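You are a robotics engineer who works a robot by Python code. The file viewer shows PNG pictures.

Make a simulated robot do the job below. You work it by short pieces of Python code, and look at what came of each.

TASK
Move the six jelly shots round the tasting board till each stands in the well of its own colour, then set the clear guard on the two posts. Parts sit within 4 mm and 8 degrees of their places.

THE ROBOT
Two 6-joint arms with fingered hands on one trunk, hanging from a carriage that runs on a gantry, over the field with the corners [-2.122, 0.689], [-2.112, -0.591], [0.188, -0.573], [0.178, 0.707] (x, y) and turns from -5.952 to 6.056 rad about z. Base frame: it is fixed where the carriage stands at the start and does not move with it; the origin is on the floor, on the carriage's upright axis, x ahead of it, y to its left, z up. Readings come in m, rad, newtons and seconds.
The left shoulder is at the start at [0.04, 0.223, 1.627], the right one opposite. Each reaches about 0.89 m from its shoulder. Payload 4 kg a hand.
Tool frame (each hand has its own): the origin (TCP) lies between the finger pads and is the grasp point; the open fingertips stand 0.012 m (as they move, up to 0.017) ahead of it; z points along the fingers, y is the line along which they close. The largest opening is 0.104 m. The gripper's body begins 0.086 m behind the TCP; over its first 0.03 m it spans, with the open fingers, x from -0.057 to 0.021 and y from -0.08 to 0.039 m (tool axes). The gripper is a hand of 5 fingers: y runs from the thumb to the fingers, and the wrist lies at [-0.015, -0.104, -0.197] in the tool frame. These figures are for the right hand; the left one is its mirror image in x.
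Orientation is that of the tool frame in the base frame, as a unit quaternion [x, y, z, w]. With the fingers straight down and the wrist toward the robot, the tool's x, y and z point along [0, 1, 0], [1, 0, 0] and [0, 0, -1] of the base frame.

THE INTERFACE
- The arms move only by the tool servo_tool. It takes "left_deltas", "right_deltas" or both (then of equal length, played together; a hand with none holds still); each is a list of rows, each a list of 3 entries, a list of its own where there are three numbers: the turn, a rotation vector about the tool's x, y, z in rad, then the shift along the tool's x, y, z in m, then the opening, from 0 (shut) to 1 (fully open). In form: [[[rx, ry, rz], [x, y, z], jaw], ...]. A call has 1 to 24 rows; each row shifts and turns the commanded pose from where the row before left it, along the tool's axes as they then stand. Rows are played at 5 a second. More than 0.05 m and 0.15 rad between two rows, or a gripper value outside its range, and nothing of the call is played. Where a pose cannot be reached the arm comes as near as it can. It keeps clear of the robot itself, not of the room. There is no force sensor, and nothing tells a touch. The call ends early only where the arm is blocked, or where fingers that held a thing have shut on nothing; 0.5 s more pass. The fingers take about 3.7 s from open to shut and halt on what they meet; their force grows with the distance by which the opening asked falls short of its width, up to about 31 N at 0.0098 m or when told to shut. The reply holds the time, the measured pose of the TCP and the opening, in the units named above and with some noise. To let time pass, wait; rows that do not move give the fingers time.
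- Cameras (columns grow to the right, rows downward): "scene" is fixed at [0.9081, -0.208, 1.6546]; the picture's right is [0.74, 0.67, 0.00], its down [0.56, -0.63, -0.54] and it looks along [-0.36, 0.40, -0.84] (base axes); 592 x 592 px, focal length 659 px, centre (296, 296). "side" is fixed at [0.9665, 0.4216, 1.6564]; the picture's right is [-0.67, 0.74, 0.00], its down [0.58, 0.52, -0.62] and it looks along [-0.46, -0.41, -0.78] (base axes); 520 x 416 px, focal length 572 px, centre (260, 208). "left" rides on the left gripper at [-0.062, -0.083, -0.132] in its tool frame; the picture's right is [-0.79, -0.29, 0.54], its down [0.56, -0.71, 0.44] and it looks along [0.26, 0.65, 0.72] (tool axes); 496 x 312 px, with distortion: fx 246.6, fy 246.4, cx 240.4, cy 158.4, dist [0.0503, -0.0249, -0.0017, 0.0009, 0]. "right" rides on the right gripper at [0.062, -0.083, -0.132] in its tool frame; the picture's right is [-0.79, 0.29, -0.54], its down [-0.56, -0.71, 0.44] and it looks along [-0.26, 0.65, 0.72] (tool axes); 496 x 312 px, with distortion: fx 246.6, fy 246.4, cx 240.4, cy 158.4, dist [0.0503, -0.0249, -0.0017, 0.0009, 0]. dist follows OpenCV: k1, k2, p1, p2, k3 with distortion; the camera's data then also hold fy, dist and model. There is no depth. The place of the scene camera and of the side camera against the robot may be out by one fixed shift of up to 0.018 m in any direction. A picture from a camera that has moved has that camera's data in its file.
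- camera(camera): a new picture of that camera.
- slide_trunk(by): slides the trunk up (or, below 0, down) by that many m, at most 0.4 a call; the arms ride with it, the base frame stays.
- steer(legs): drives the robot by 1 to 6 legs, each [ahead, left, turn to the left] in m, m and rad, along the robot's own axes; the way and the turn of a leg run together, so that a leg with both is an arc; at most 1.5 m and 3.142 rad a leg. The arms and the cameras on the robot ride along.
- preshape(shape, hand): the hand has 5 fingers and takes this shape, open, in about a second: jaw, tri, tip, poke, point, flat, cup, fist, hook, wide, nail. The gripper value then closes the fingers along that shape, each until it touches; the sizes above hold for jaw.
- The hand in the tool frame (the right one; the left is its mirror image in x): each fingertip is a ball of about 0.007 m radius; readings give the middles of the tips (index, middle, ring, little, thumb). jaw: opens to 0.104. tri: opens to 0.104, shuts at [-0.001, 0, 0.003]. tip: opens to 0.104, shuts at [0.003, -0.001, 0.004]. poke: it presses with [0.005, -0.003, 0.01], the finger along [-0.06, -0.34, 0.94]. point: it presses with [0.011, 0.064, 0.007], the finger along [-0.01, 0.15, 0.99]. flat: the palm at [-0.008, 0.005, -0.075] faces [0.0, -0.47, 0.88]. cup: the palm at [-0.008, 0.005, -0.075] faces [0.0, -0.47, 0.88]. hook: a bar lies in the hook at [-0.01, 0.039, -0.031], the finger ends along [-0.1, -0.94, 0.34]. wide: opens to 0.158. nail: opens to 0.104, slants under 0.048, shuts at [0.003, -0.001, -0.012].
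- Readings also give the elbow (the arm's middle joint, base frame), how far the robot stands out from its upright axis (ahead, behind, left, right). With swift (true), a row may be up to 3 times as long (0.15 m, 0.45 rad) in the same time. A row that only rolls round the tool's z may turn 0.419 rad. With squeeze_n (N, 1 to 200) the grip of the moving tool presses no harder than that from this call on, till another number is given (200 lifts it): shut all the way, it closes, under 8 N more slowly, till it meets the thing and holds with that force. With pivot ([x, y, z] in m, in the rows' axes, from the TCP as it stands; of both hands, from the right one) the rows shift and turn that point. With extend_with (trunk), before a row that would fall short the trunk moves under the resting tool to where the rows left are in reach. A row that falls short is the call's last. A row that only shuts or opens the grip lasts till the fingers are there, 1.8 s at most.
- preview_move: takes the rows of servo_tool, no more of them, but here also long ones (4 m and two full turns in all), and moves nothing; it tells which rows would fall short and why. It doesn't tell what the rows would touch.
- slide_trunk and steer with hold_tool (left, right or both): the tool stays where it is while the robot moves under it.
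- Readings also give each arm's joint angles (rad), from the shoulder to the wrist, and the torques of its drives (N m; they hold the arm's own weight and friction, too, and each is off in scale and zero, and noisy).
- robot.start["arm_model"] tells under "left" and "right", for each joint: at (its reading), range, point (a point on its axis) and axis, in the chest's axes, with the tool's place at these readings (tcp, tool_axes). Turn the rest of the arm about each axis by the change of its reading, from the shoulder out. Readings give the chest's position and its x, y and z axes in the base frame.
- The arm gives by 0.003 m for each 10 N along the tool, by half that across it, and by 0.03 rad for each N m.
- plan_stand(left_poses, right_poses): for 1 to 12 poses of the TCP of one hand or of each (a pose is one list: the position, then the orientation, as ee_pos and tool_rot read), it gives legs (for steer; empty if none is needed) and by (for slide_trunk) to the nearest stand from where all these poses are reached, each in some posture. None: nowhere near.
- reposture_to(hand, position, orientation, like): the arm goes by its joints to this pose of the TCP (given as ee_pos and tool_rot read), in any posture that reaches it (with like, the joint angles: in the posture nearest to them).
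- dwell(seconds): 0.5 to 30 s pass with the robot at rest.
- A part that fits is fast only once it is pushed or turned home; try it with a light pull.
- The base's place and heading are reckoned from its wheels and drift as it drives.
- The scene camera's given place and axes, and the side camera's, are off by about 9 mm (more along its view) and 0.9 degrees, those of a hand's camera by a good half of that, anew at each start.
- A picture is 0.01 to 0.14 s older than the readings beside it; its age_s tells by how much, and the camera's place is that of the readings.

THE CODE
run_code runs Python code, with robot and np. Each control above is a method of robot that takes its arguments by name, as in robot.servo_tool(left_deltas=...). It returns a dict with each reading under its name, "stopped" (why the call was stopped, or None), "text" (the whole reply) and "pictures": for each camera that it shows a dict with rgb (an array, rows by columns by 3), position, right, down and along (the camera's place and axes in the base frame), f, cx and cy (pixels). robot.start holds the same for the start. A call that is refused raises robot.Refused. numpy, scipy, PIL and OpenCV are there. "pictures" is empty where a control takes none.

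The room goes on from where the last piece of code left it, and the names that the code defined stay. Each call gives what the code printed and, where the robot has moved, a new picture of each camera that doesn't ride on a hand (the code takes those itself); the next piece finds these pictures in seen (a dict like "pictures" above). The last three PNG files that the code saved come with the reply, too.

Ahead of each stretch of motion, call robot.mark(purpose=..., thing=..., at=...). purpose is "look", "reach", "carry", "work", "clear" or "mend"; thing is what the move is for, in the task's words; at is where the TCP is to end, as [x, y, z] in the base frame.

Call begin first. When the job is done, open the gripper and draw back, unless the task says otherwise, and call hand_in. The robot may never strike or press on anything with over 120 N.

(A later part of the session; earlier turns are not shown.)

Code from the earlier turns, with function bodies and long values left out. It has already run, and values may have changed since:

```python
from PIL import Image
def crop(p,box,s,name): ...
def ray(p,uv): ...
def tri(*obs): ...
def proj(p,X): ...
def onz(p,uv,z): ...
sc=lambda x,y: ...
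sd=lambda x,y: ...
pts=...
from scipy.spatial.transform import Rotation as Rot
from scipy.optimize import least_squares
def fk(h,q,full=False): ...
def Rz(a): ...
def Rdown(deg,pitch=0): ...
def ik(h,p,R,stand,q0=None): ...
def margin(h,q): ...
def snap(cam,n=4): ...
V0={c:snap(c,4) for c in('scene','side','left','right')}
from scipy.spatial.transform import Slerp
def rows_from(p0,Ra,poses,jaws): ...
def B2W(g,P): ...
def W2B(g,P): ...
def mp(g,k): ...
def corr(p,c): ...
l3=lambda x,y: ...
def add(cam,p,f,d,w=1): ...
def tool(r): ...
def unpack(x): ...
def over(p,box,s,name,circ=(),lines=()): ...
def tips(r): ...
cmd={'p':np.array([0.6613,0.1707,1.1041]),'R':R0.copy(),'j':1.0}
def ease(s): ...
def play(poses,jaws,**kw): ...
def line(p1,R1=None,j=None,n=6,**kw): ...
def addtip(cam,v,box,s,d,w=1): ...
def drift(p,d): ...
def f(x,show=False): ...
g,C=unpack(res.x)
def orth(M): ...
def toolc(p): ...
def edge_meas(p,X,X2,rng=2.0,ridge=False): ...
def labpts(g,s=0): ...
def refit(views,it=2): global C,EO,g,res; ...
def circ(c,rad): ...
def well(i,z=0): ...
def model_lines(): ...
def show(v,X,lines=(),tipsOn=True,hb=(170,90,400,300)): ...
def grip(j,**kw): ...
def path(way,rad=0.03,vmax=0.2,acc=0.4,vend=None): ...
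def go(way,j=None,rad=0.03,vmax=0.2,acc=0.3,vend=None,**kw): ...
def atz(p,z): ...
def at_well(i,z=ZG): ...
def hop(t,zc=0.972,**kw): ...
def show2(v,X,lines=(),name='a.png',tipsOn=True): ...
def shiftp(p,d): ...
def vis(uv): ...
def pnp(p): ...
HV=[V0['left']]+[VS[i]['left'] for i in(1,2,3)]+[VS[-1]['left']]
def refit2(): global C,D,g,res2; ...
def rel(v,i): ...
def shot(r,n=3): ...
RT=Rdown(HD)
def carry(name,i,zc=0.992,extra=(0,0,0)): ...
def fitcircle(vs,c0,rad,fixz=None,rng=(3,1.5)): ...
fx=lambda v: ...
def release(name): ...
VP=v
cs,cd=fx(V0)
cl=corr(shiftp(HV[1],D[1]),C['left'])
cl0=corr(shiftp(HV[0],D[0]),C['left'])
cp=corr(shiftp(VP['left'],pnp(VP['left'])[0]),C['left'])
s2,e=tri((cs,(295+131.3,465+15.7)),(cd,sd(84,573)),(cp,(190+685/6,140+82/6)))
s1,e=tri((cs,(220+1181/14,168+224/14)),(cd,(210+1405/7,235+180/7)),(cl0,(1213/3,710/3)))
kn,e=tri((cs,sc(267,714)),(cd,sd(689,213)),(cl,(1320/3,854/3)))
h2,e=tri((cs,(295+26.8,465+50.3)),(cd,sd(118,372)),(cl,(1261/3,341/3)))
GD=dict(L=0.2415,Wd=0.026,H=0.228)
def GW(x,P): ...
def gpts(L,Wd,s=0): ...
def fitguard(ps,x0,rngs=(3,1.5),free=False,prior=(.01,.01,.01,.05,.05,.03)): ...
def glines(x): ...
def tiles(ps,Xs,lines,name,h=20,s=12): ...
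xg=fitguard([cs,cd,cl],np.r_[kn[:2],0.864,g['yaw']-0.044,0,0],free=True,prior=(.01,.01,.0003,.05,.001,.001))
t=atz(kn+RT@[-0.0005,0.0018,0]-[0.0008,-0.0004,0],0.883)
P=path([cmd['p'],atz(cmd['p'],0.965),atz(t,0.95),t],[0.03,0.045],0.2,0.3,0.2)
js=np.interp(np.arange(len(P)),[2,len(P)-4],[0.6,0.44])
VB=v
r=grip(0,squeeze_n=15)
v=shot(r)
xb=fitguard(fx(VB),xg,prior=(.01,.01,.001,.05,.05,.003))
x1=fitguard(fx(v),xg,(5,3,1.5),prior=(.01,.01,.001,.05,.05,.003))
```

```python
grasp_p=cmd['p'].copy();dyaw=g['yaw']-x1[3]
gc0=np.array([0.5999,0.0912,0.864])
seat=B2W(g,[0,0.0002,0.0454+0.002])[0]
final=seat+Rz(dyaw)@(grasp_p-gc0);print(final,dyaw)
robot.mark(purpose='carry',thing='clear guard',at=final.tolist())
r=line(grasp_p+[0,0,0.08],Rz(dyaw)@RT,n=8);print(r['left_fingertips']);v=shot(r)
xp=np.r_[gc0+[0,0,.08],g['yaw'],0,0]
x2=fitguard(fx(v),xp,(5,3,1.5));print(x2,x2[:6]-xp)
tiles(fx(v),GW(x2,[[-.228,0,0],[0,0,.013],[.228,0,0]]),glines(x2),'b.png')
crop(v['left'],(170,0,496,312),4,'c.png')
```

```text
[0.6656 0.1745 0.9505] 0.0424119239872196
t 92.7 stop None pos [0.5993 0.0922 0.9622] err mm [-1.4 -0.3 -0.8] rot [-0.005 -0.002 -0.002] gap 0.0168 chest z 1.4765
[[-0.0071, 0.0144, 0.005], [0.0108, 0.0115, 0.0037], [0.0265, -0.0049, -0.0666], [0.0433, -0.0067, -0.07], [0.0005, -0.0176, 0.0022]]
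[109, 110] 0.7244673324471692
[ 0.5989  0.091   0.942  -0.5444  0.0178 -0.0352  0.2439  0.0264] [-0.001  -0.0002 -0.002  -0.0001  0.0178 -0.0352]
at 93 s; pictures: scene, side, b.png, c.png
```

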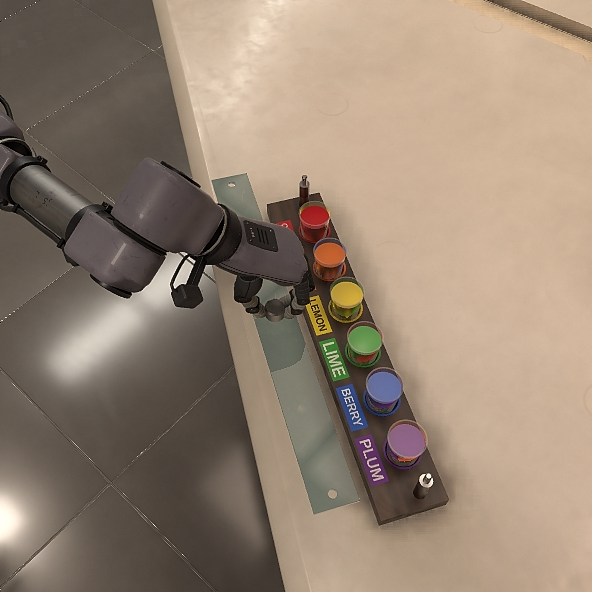

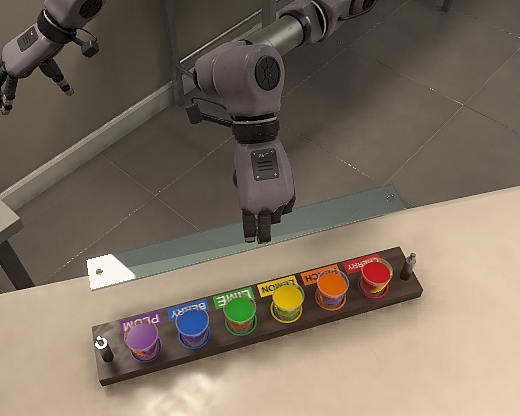

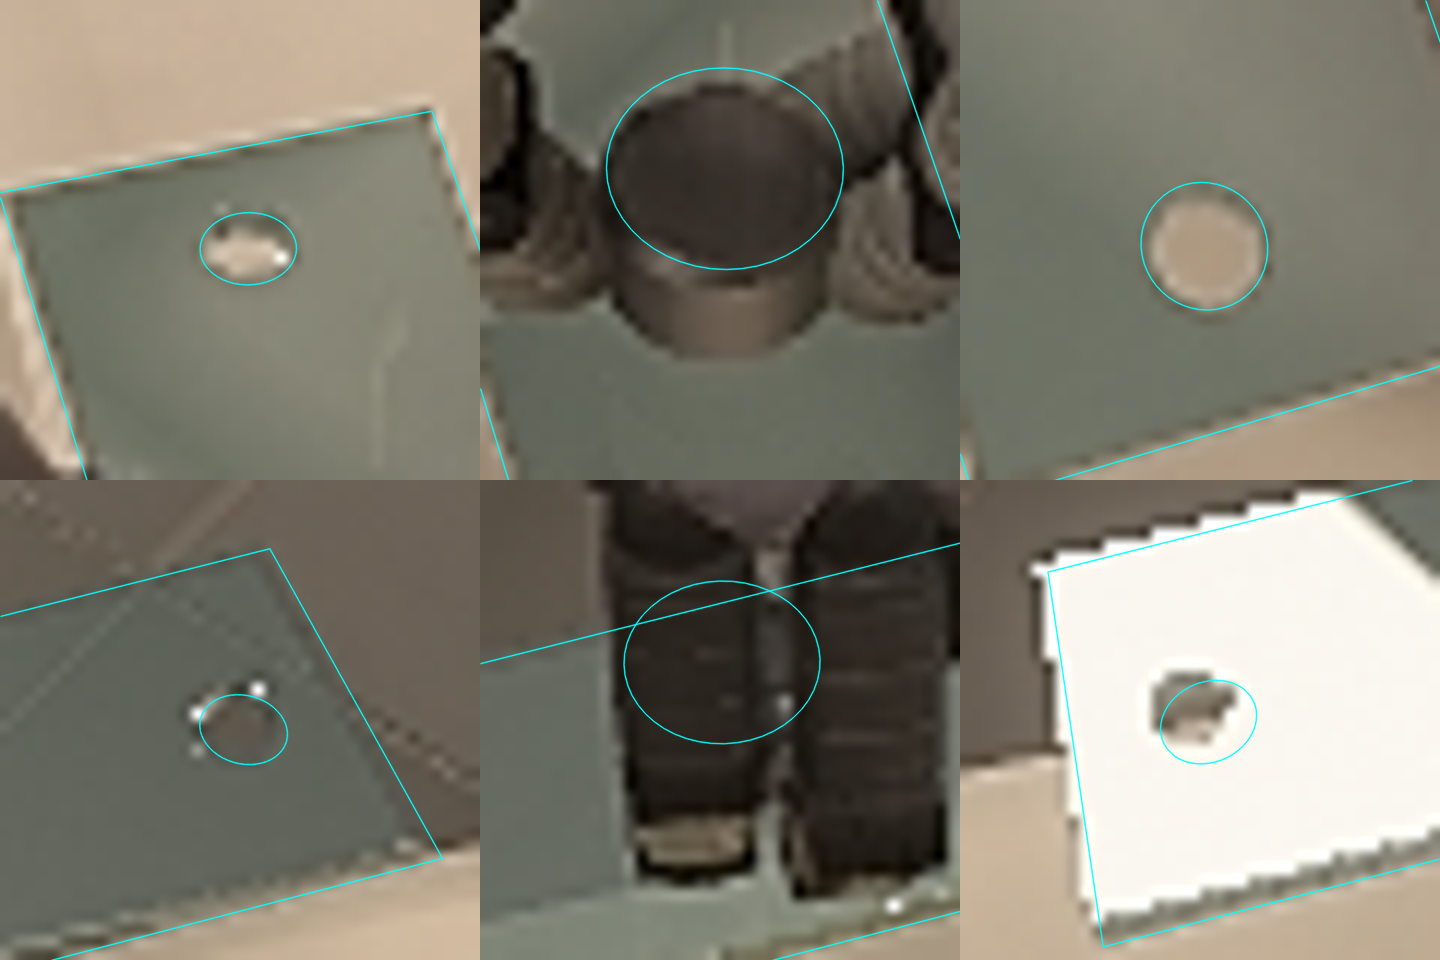

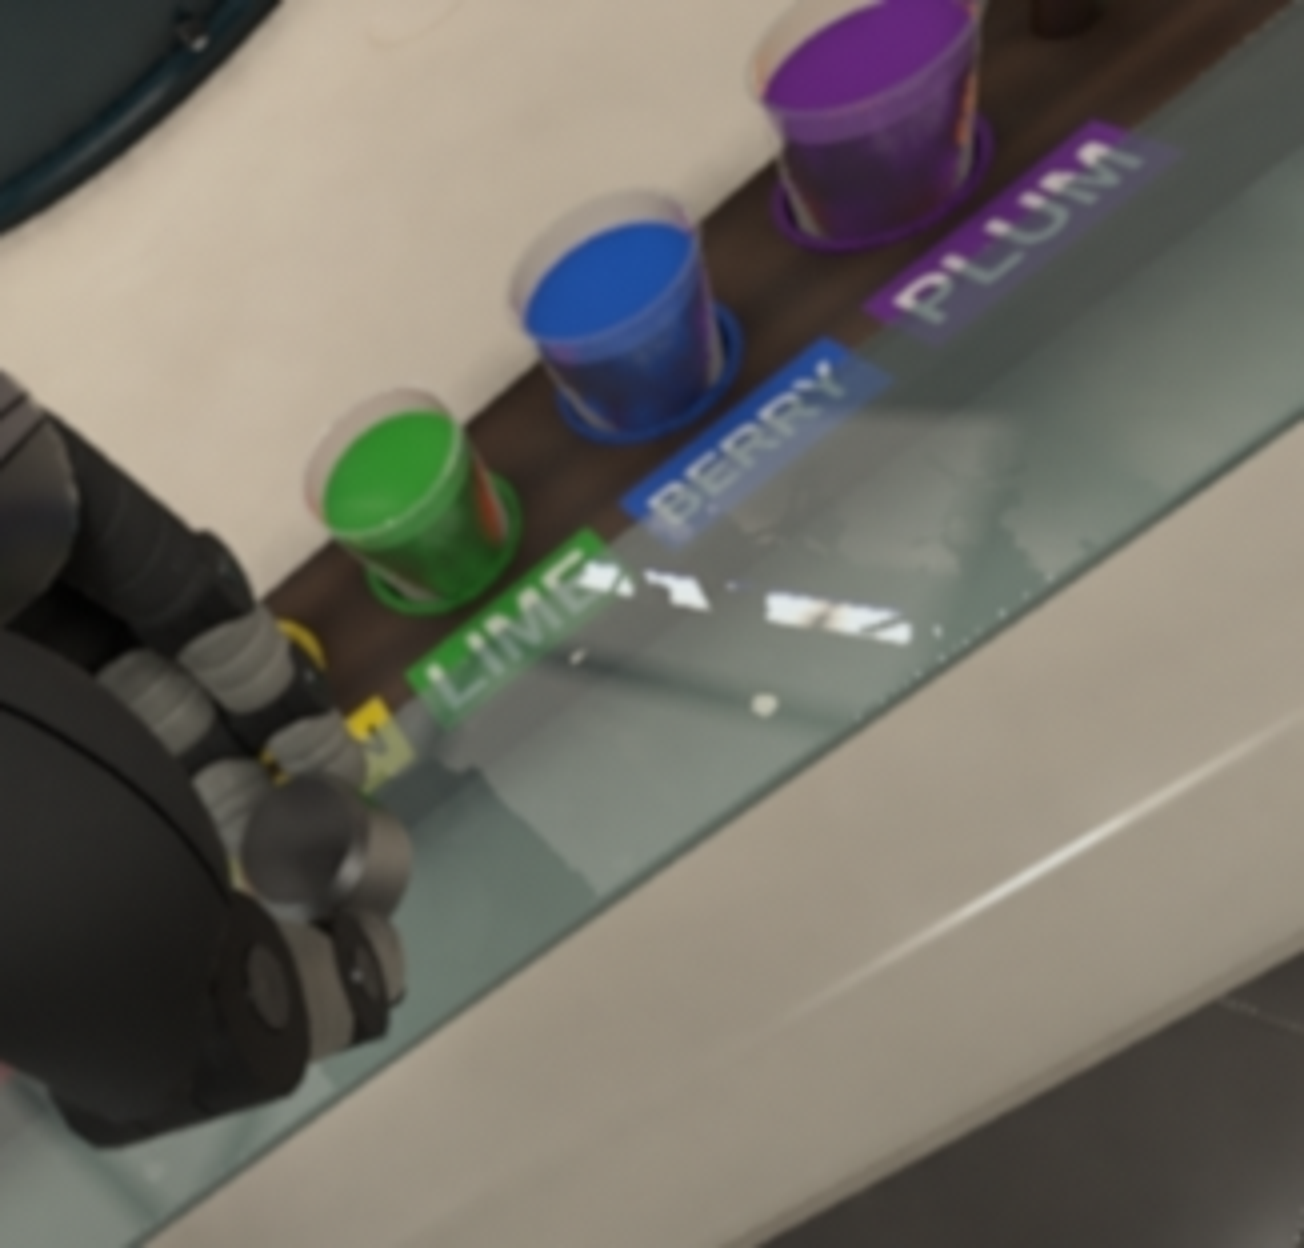

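```python
def tilepix(p,X,xy,h=20,s=12):
    u,w=proj(p,X)[0].astype(int);n=2*h*s
    return np.array([u-h+(xy[0]%n)/s,w-h+(xy[1]%n)/s])
def holes(v,x,a1,b1,a2,b2,h=20,s=12):
    Xs=GW(x,[[-.228,0,0],[.228,0,0]]);ps=fx(v);out=[]
    for X,(a,b) in zip(Xs,[(a1,b1),(a2,b2)]):
        H,e=tri((ps[0],tilepix(ps[0],X,a,h,s)),(ps[1],tilepix(ps[1],X,b,h,s)));out.append(W2B(g,H)[0]);print(out[-1],np.round(e,4))
    return np.array(out)
Hh=holes(v,x2,(247,251),(238,724),(1206,252),(1192,708))
mid=Hh.mean(0);dd=Hh[1]-Hh[0];pit=-dd[2]/dd[0];yw=dd[1]/dd[0];print(mid,pit,yw)
def correct(mid,pit,yw,zt):
    Bz=Rz(g['yaw']);dR=Bz@Rz(-yw)@Rot.from_rotvec([0,-pit,0]).as_matrix()@Bz.T
    return B2W(g,[0,0.0002,zt])[0]+dR@(cmd['p']-B2W(g,mid)[0]),dR@cmd['R']
assert abs(pit)<.03 and abs(yw)<.01
p1,R1=correct(mid,(pit+0.019)/2,yw/2,0.062+0.002+0.008);print(p1)
P=path([cmd['p'],atz(cmd['p'],0.992),atz(p1,0.992),p1],[0.027,0.015],0.1,0.15,0.08);print(len(P))
sl=Slerp([0,1],Rot.from_matrix([cmd['R'],R1]))
r=play([(p,sl(min(1,(i+1)/(len(P)-4))).as_matrix()) for i,p in enumerate(P)],[0]*len(P));print(r['left_fingertips']);v=shot(r,5)
xp=np.r_[B2W(g,[0,0.0002,0.072])[0],g['yaw'],0,0]
x3=fitguard(fx(v),xp,(3,1.5));print(x3,x3[:6]-xp)
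tiles(fx(v),GW(xp,[[-.228,0,0],[.228,0,0]]),glines(xp),'b.png',18,18)
tiles(fx(v),GW(xp,[[-.228,0,0],[.228,0,0]]),[],'c.png',18,18)
```

```text
[-0.2408 -0.1046  0.0628] [0.0001 0.0001]
[ 0.2155 -0.1048  0.0569] [0. 0.]
[-0.0127 -0.1047  0.0598] 0.012950451075626227 -0.00032381172253002064
[0.6656 0.1758 0.9752]
12
t 95.3 stop None pos [0.6646 0.1759 0.9763] err mm [-1.   0.1  1.1] rot [0.002 0.001 0.   ] gap 0.0168 chest z 1.4765
[[-0.0071, 0.0144, 0.005], [0.0108, 0.0115, 0.0037], [0.0265, -0.0049, -0.0666], [0.0433, -0.0067, -0.07], [0.0005, -0.0176, 0.0022]]
[97, 129] 0.3835212242917326
[ 0.6656  0.1743  0.9566 -0.545   0.0061 -0.0561  0.2439  0.0266] [ 0.0008  0.0011  0.0005 -0.0007  0.0061 -0.0561]
at 95 s; pictures: scene, side, b.png, c.png
```

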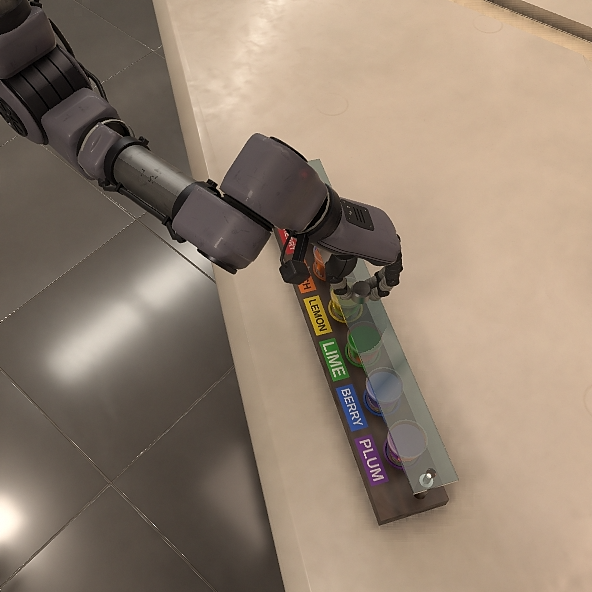

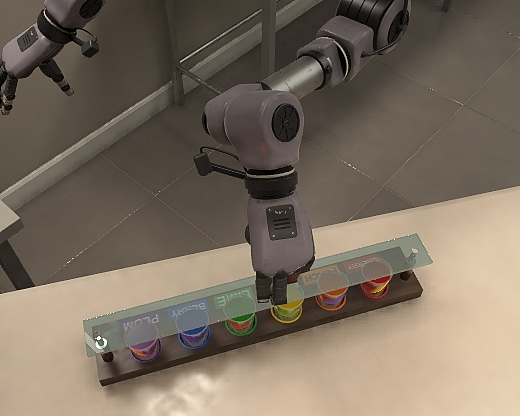

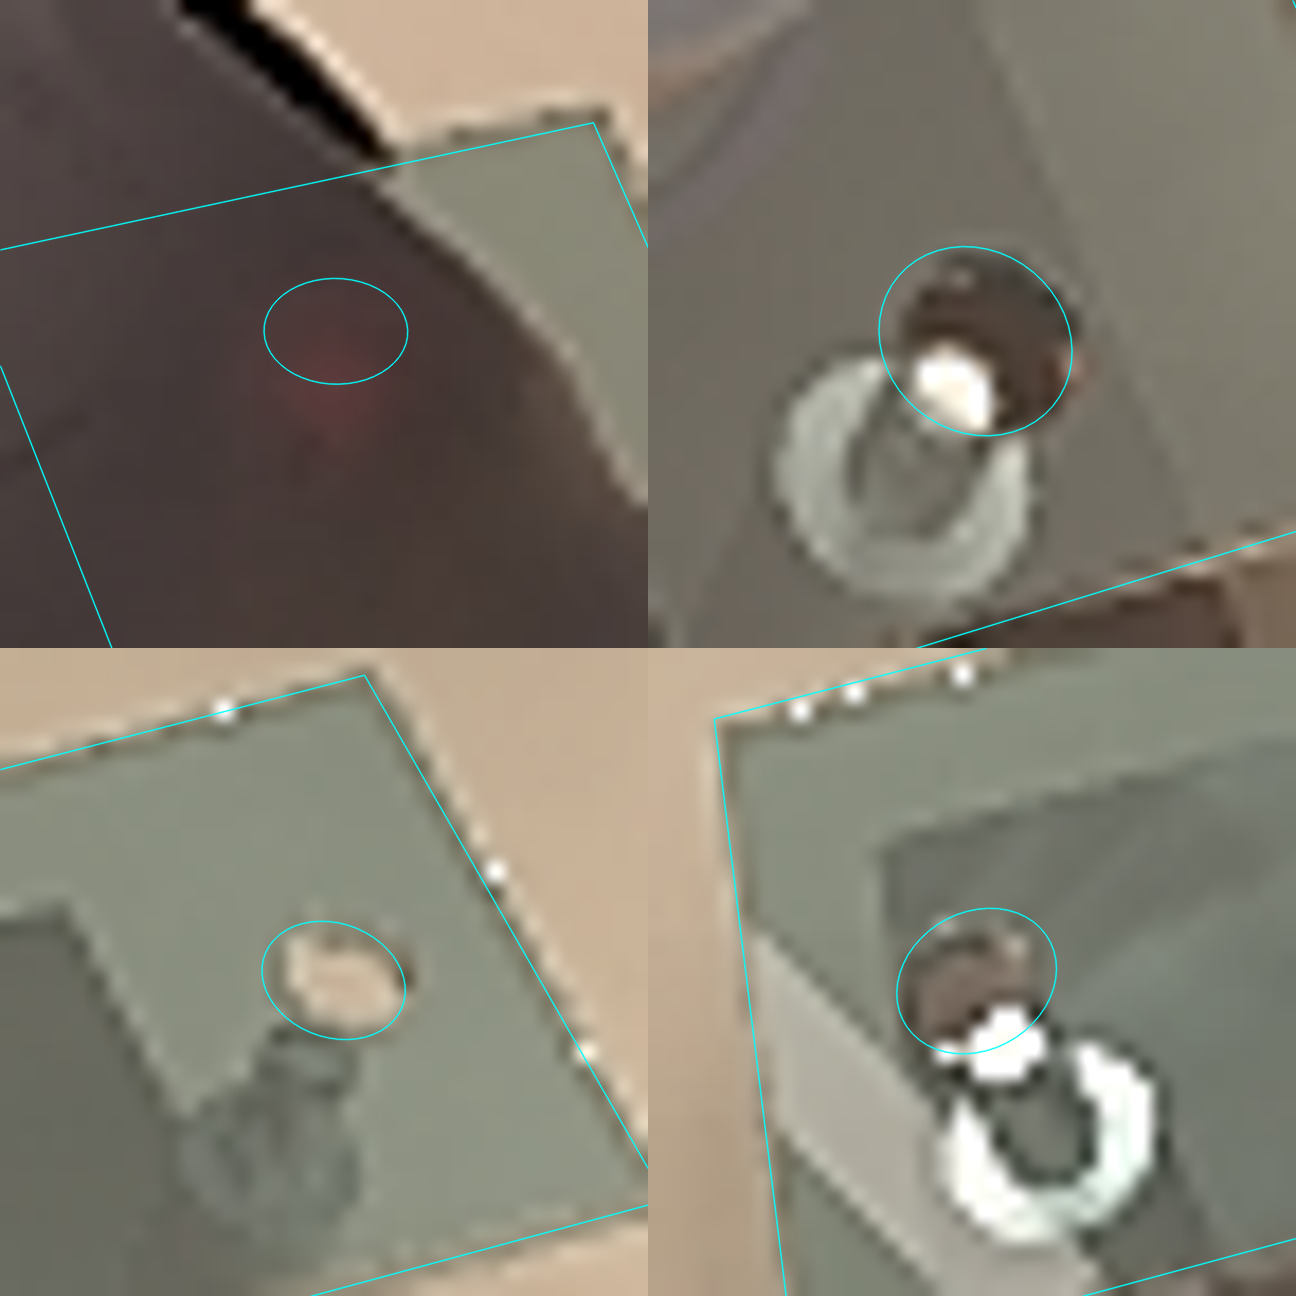

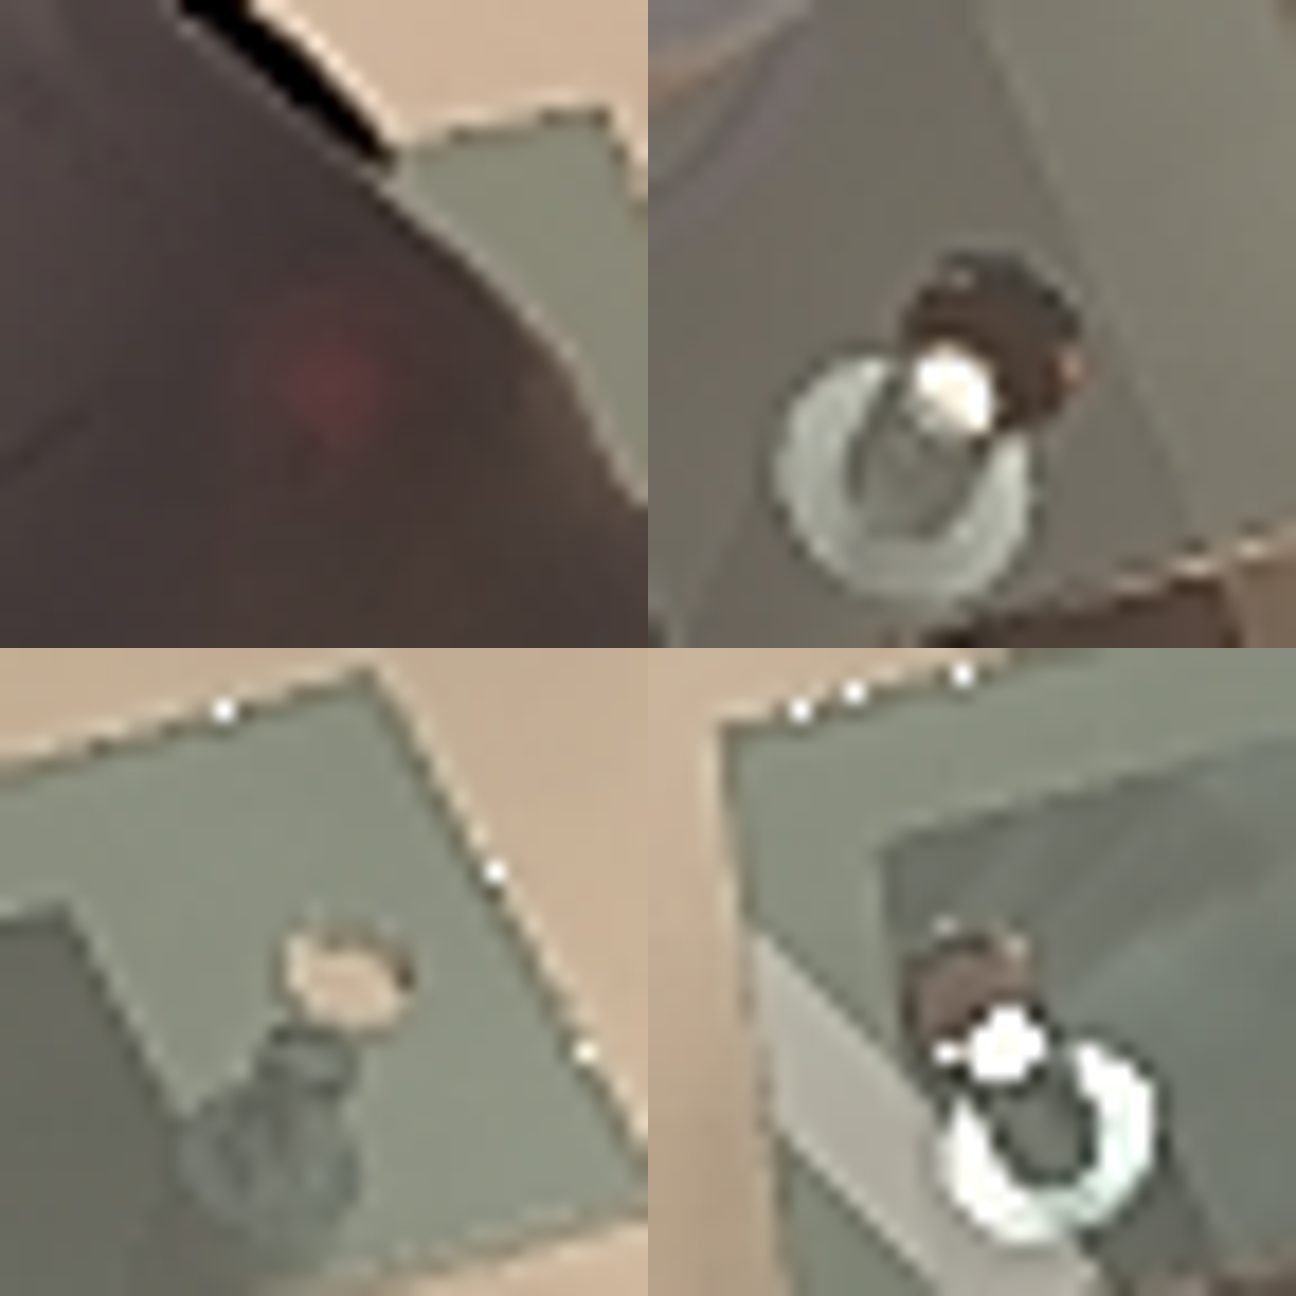

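```python
ps=fx(v);Xs=GW(xp,[[-.228,0,0],[.228,0,0]])
H2,e=tri((ps[0],tilepix(ps[0],Xs[1],(991,344),18,18)),(ps[1],tilepix(ps[1],Xs[1],(971,995),18,18)));print(W2B(g,H2),e)
K1,e=tri((ps[0],tilepix(ps[0],Xs[0],(606,106),18,18)),(ps[1],tilepix(ps[1],Xs[0],(647,1210),18,18)+[1.2,0]));print('corner',W2B(g,K1),e)
for z in(.072,.073,.074,.075): print(W2B(g,onz(ps[1],tilepix(ps[1],Xs[0],(344,982),18,18),g['bz']+z)))
print(W2B(g,GW(x3,[[-.228,0,0],[.228,0,0]])))
print('pin2',W2B(g,tri((ps[0],tilepix(ps[0],Xs[1],(905,478),18,18)),(ps[1],tilepix(ps[1],Xs[1],(1046,1140),18,18)))[0]))
print('pin1',W2B(g,onz(ps[1],tilepix(ps[1],Xs[0],(307,1066),18,18),g['bz']+.0615)))
```

```text
[[0.2285 0.0011 0.0719]] [np.float64(8.236234694881555e-05), np.float64(8.236234694881711e-05)]
corner [[-0.2436  0.028   0.0733]] [np.float64(0.0005291424288132342), np.float64(0.000529142428813225)]
[[-0.2287  0.0006  0.072 ]]
[[-0.2282  0.0011  0.073 ]]
[[-0.2277  0.0017  0.074 ]]
[[-0.2272  0.0022  0.075 ]]
[[-0.2279  0.0017  0.0738]
 [ 0.2281  0.0014  0.0711]]
pin2 [[0.2284 0.0005 0.0461]]
pin1 [[-0.2275  0.0015  0.0615]]
at 95 s; pictures: none, as the robot has not moved
```

```python
dv=Rz(g['yaw'])@[0,-0.0007,0]
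p0=cmd['p'].copy()
P=[p0+dv*min(1,(i+1)/2)+[0,0,-z] for i,z in enumerate([.002,.005,.009,.013,.017,.021,.0238,.0255])]
r=play([(p,cmd['R']) for p in P],[0]*len(P));print(r['left_fingertips']);v=shot(r,5)
xs=np.r_[B2W(g,[0,0.0003,0.0475])[0],g['yaw'],0,0]
x4=fitguard(fx(v),xs,(3,1.5));print(x4[:6]-xs,W2B(g,GW(x4,[[-.228,0,0],[.228,0,0]])))
tiles(fx(v),GW(xs,[[-.228,0,0],[.228,0,0]]),glines(xs)[:1],'b.png',22,14)
```

```text
t 97.4 stop None pos [0.6639 0.1746 0.9516] err mm [-1.4 -0.6  1.9] rot [0.002 0.001 0.   ] gap 0.0181 chest z 1.4766
[[-0.0067, 0.0135, 0.0026], [0.0098, 0.0125, 0.0029], [0.0265, -0.0049, -0.0666], [0.0433, -0.0067, -0.07], [-0.0002, -0.0194, 0.0024]]
[100, 128] 0.4726634616531466
[-0.0004 -0.0001  0.0005  0.0005  0.0007 -0.021 ] [[-0.2283 -0.0001  0.0482]
 [ 0.2277  0.0002  0.0479]]
at 97 s; pictures: scene, side, b.png
```

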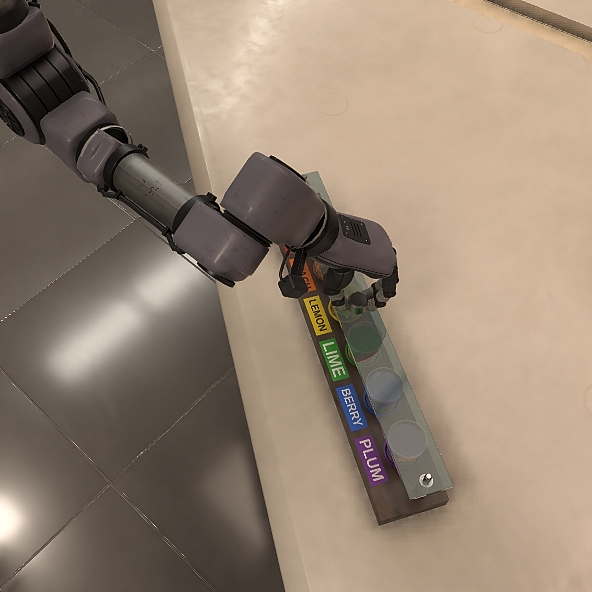

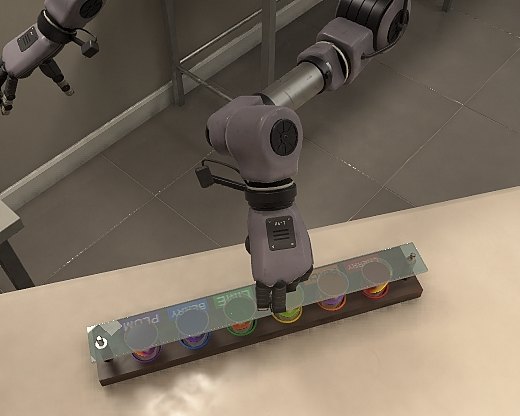

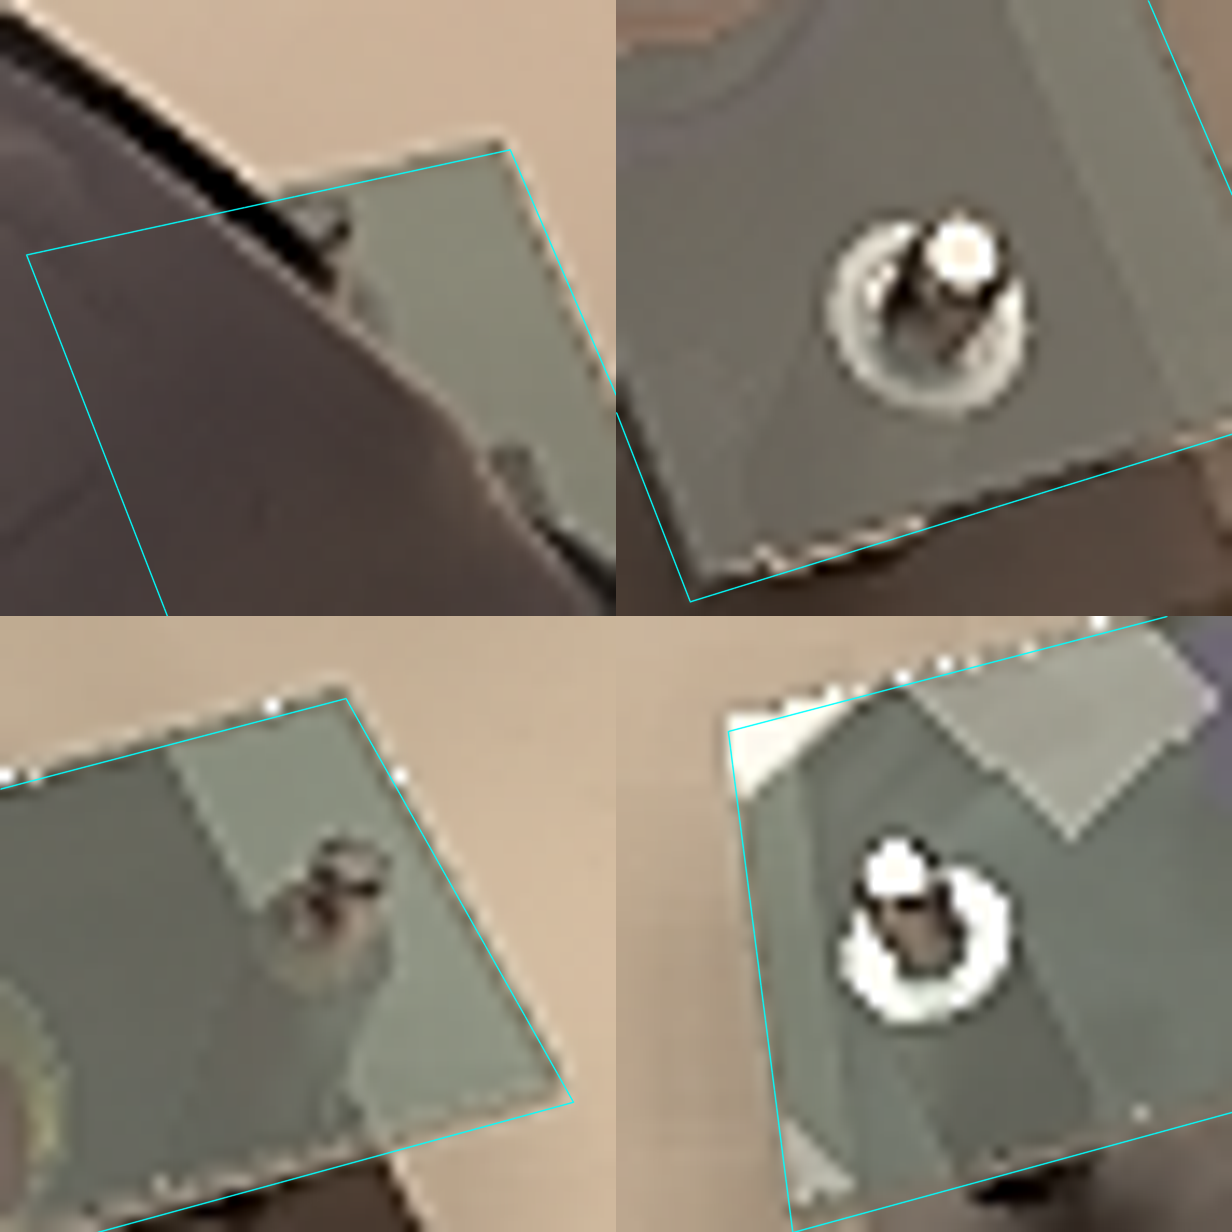

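```python
t=np.array([0.585,0.085,1.06]);q,e=ik('left',t,cmd['R'],(0.1767,-0.2,0,1.4765));print(q,e);assert e<1e-4
robot.mark(purpose='clear',thing='clear guard',at=t.tolist())
r=grip(0.44);assert r['left_finger_gap']>0.04
P=path([cmd['p'],atz(cmd['p'],1.03),t],0.04,0.2,0.3)
r=play([(p,cmd['R']) for p in P],np.linspace(0.44,0.85,len(P)));v=shot(r,5)
x5=fitguard(fx(v),xs,(3,1.5));print(x5[:6]-xs,W2B(g,GW(x5,[[-.228,0,0],[.228,0,0]])))
for i in range(6): print(i,((fitcircle(fx(v),well(i,.033),.0205)-well(i))*1e3).round(1))
crop(v['scene'],(250,160,470,540),4,'a.png');crop(v['side'],(75,225,440,395),4,'b.png')
tiles(fx(v),GW(xs,[[-.228,0,0],[.228,0,0]]),glines(xs)[:1],'c.png',22,12)
```

```text
[-0.058  -0.2806  0.      2.0275 -0.7348 -1.4611  0.7276] 3.944256447922945e-14
t 98.9 stop None pos [0.6643 0.1738 0.9492] err mm [-1.  -1.4 -0.5] rot [0.002 0.001 0.   ] gap 0.0449 chest z 1.4765
t 100.8 stop None pos [0.5994 0.1014 1.0549] err mm [14.4 16.4 -5.1] rot [ 0.003 -0.001 -0.002] gap 0.08 chest z 1.4765
[115, 134] 0.37662450916049794
[-0.0004 -0.0001  0.0005  0.0011 -0.0003 -0.0196] [[-0.2283 -0.0002  0.0479]
 [ 0.2277  0.0003  0.0481]]
0 [ 2.4  1.1 36.8]
1 [ 0.   1.4 35. ]
2 [-0.7  0.8 32.3]
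3 [ 1.   0.2 34.5]
4 [-1.   0.4 33. ]
5 [ 0.5  0.4 32. ]
at 101 s; pictures: scene, side, a.png, b.png, c.png
```

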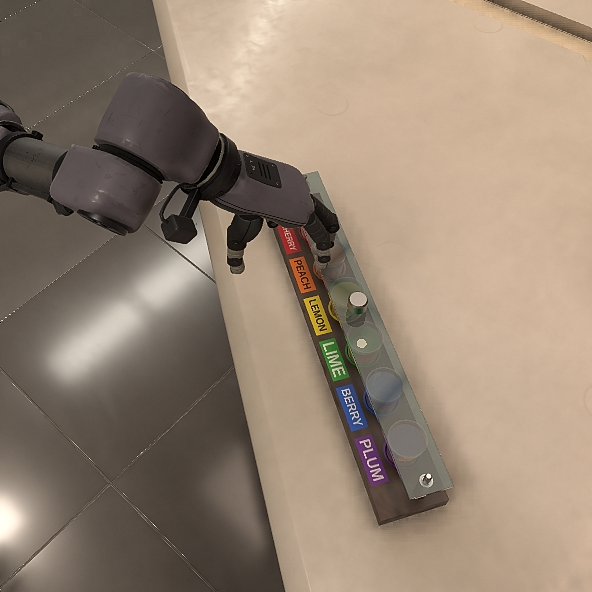

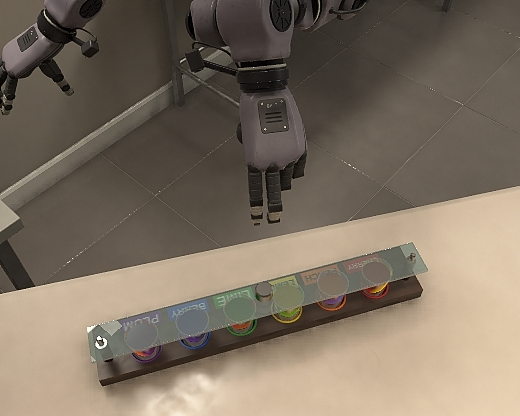

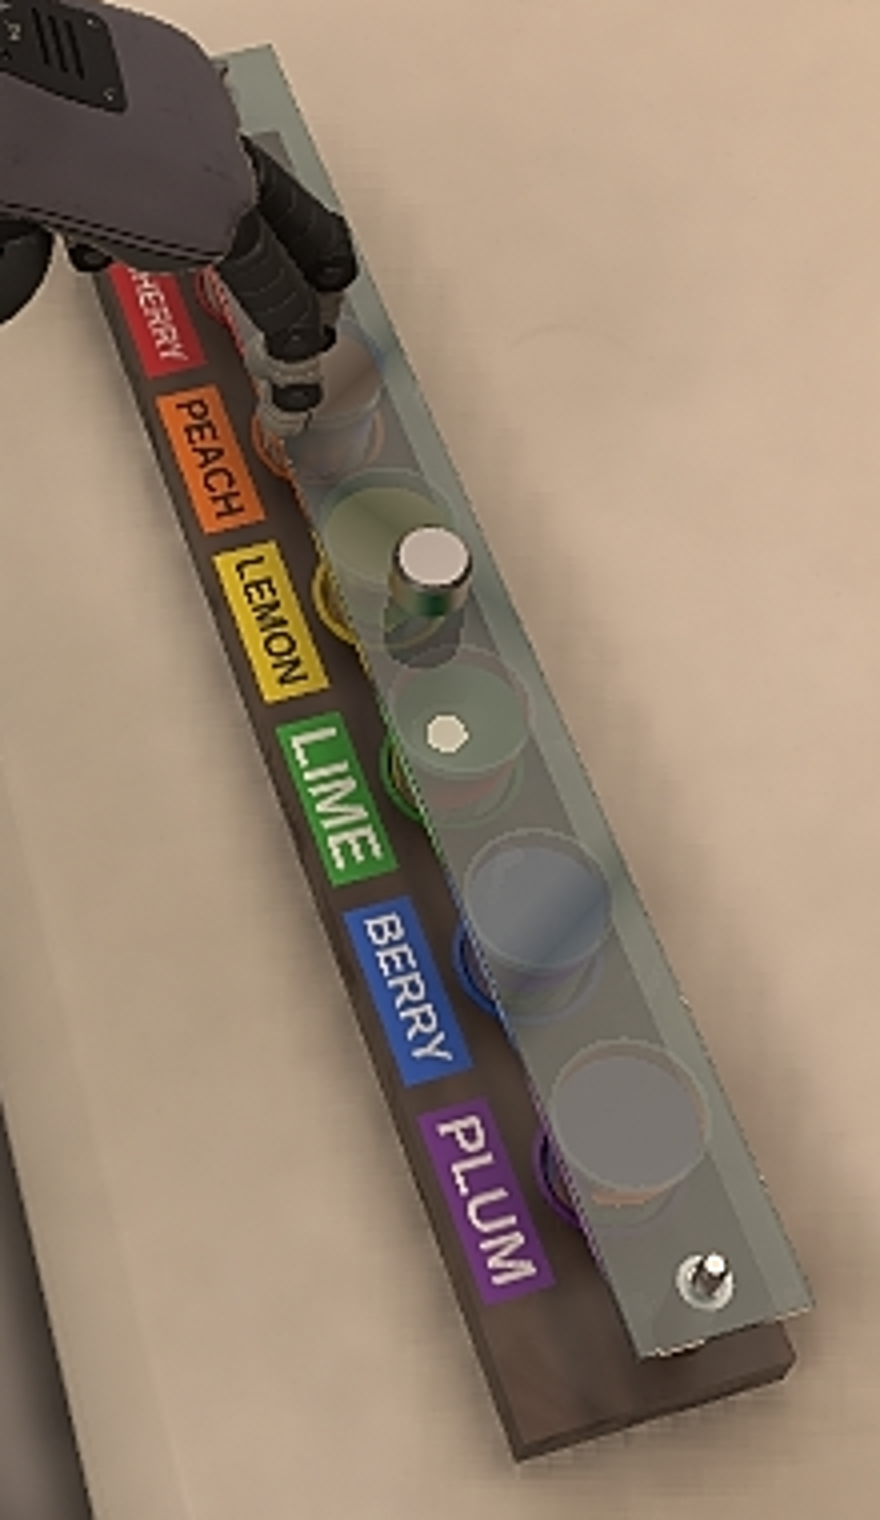

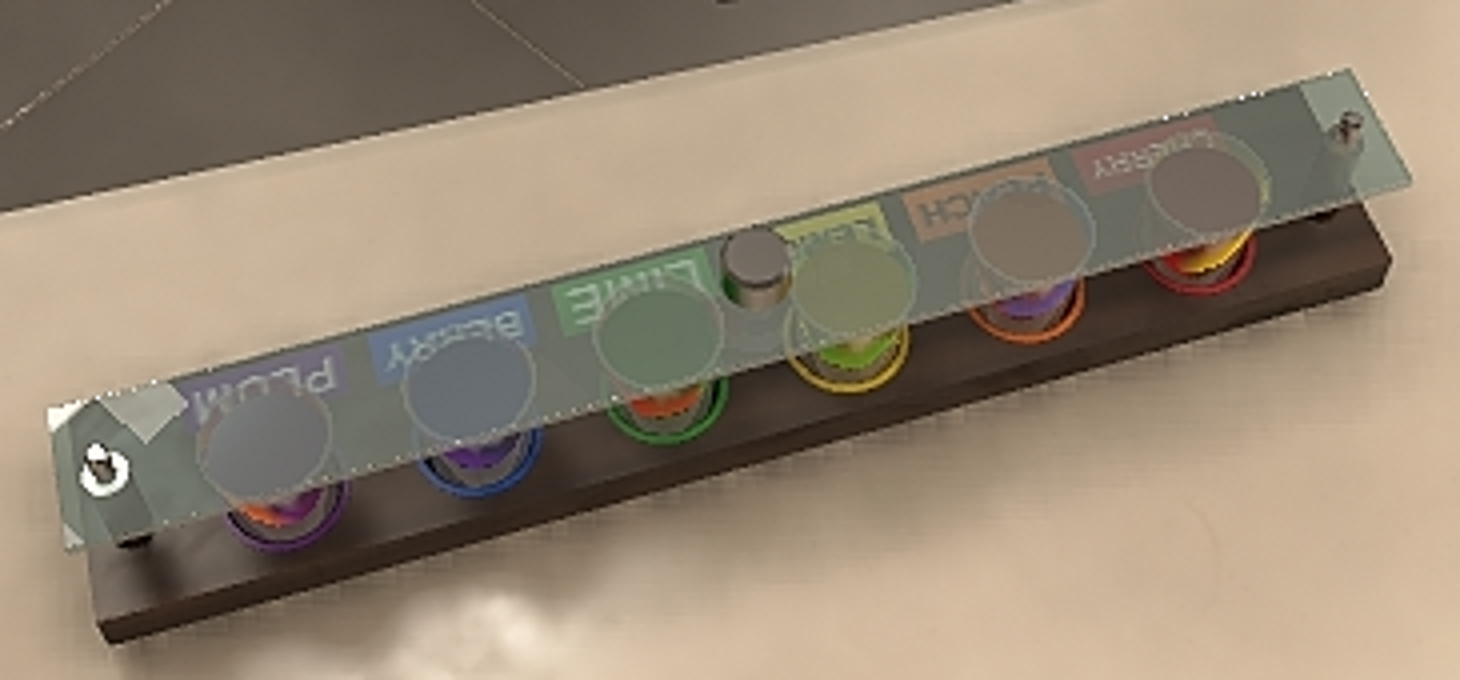

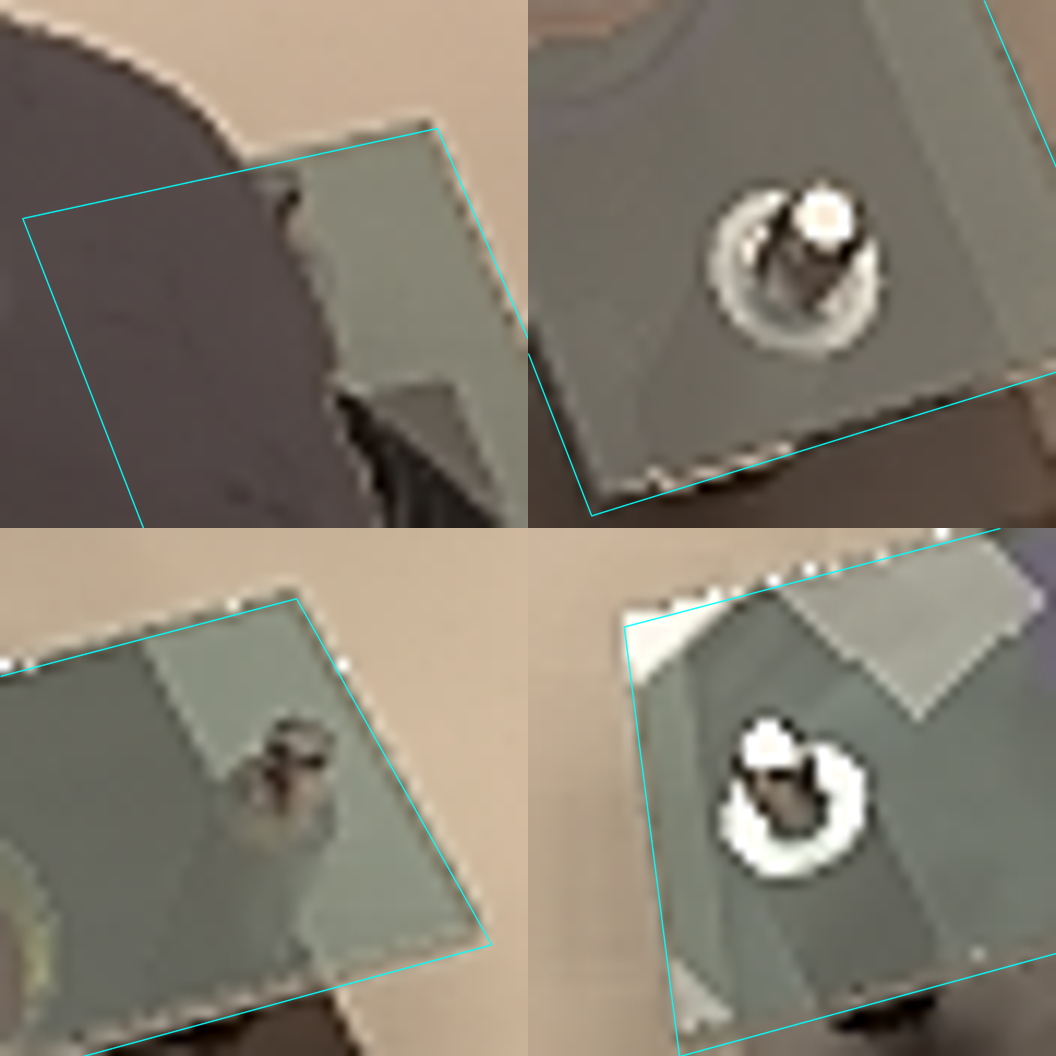

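```python
print(r['text'])
```

```text
time: 100.8
left_ee_pos: [0.5994, 0.1014, 1.0549]
left_tool_rot: [0.323, 0.946, 0.0, 0.008]
left_finger_gap: 0.08
left_shape: tri
left_fingertips: [[-0.0104, 0.046, 0.0044], [0.0094, 0.0457, 0.0038], [0.0258, -0.0068, -0.0551], [0.0415, -0.0089, -0.0617], [-0.0001, -0.047, 0.0027]]
left_joint angles: [-0.024, -0.204, 0.0, 1.981, -0.675, -1.475, 0.764]
left_joint torques: [7.45, -1.88, 0.28, 6.48, -1.26, 0.46, -0.04]
left_elbow: [0.2386, -0.0449, 1.1419]
left hand out of reach, approached as far as the arm can: row 7 (row 7: the arm would meet the robot's body; short by 0.003 m and 0.0 rad)
right_ee_pos: [0.6358, -0.418, 0.9313]
right_tool_rot: [0.818, 0.569, -0.028, 0.077]
right_finger_gap: 0.1039
right_shape: jaw
right_fingertips: [[0.0109, 0.0583, 0.0032], [-0.0101, 0.0585, 0.0038], [-0.0309, 0.0592, 0.0004], [-0.0548, 0.0548, -0.0177], [0.0001, -0.0589, 0.0023]]
right_joint angles: [-0.099, 0.002, 0.0, 1.799, 2.751, 1.051, -2.747]
right_joint torques: [5.89, -0.52, 0.35, 9.07, 0.38, -0.84, 0.23]
right_elbow: [0.2152, -0.423, 1.1317]
left joints allow a turn about the tool's z of: [2.618, 0.0]
trunk travel left (down, up): [-0.65, 0.15]
robot x, y, heading: [0.1756, -0.1986, -0.0]
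stands out: [0.529, 0.094, 0.369, 0.295]
chest position: [0.1768, -0.1997, 1.4765]
chest axes: [[1.0, -0.0001, 0.0001], [0.0001, 1.0, 0.0002], [-0.0001, -0.0002, 1.0]]
at 101 s; pictures: none, as the robot has not moved
```

Request:
hand_in()

```text
Handed in.
```

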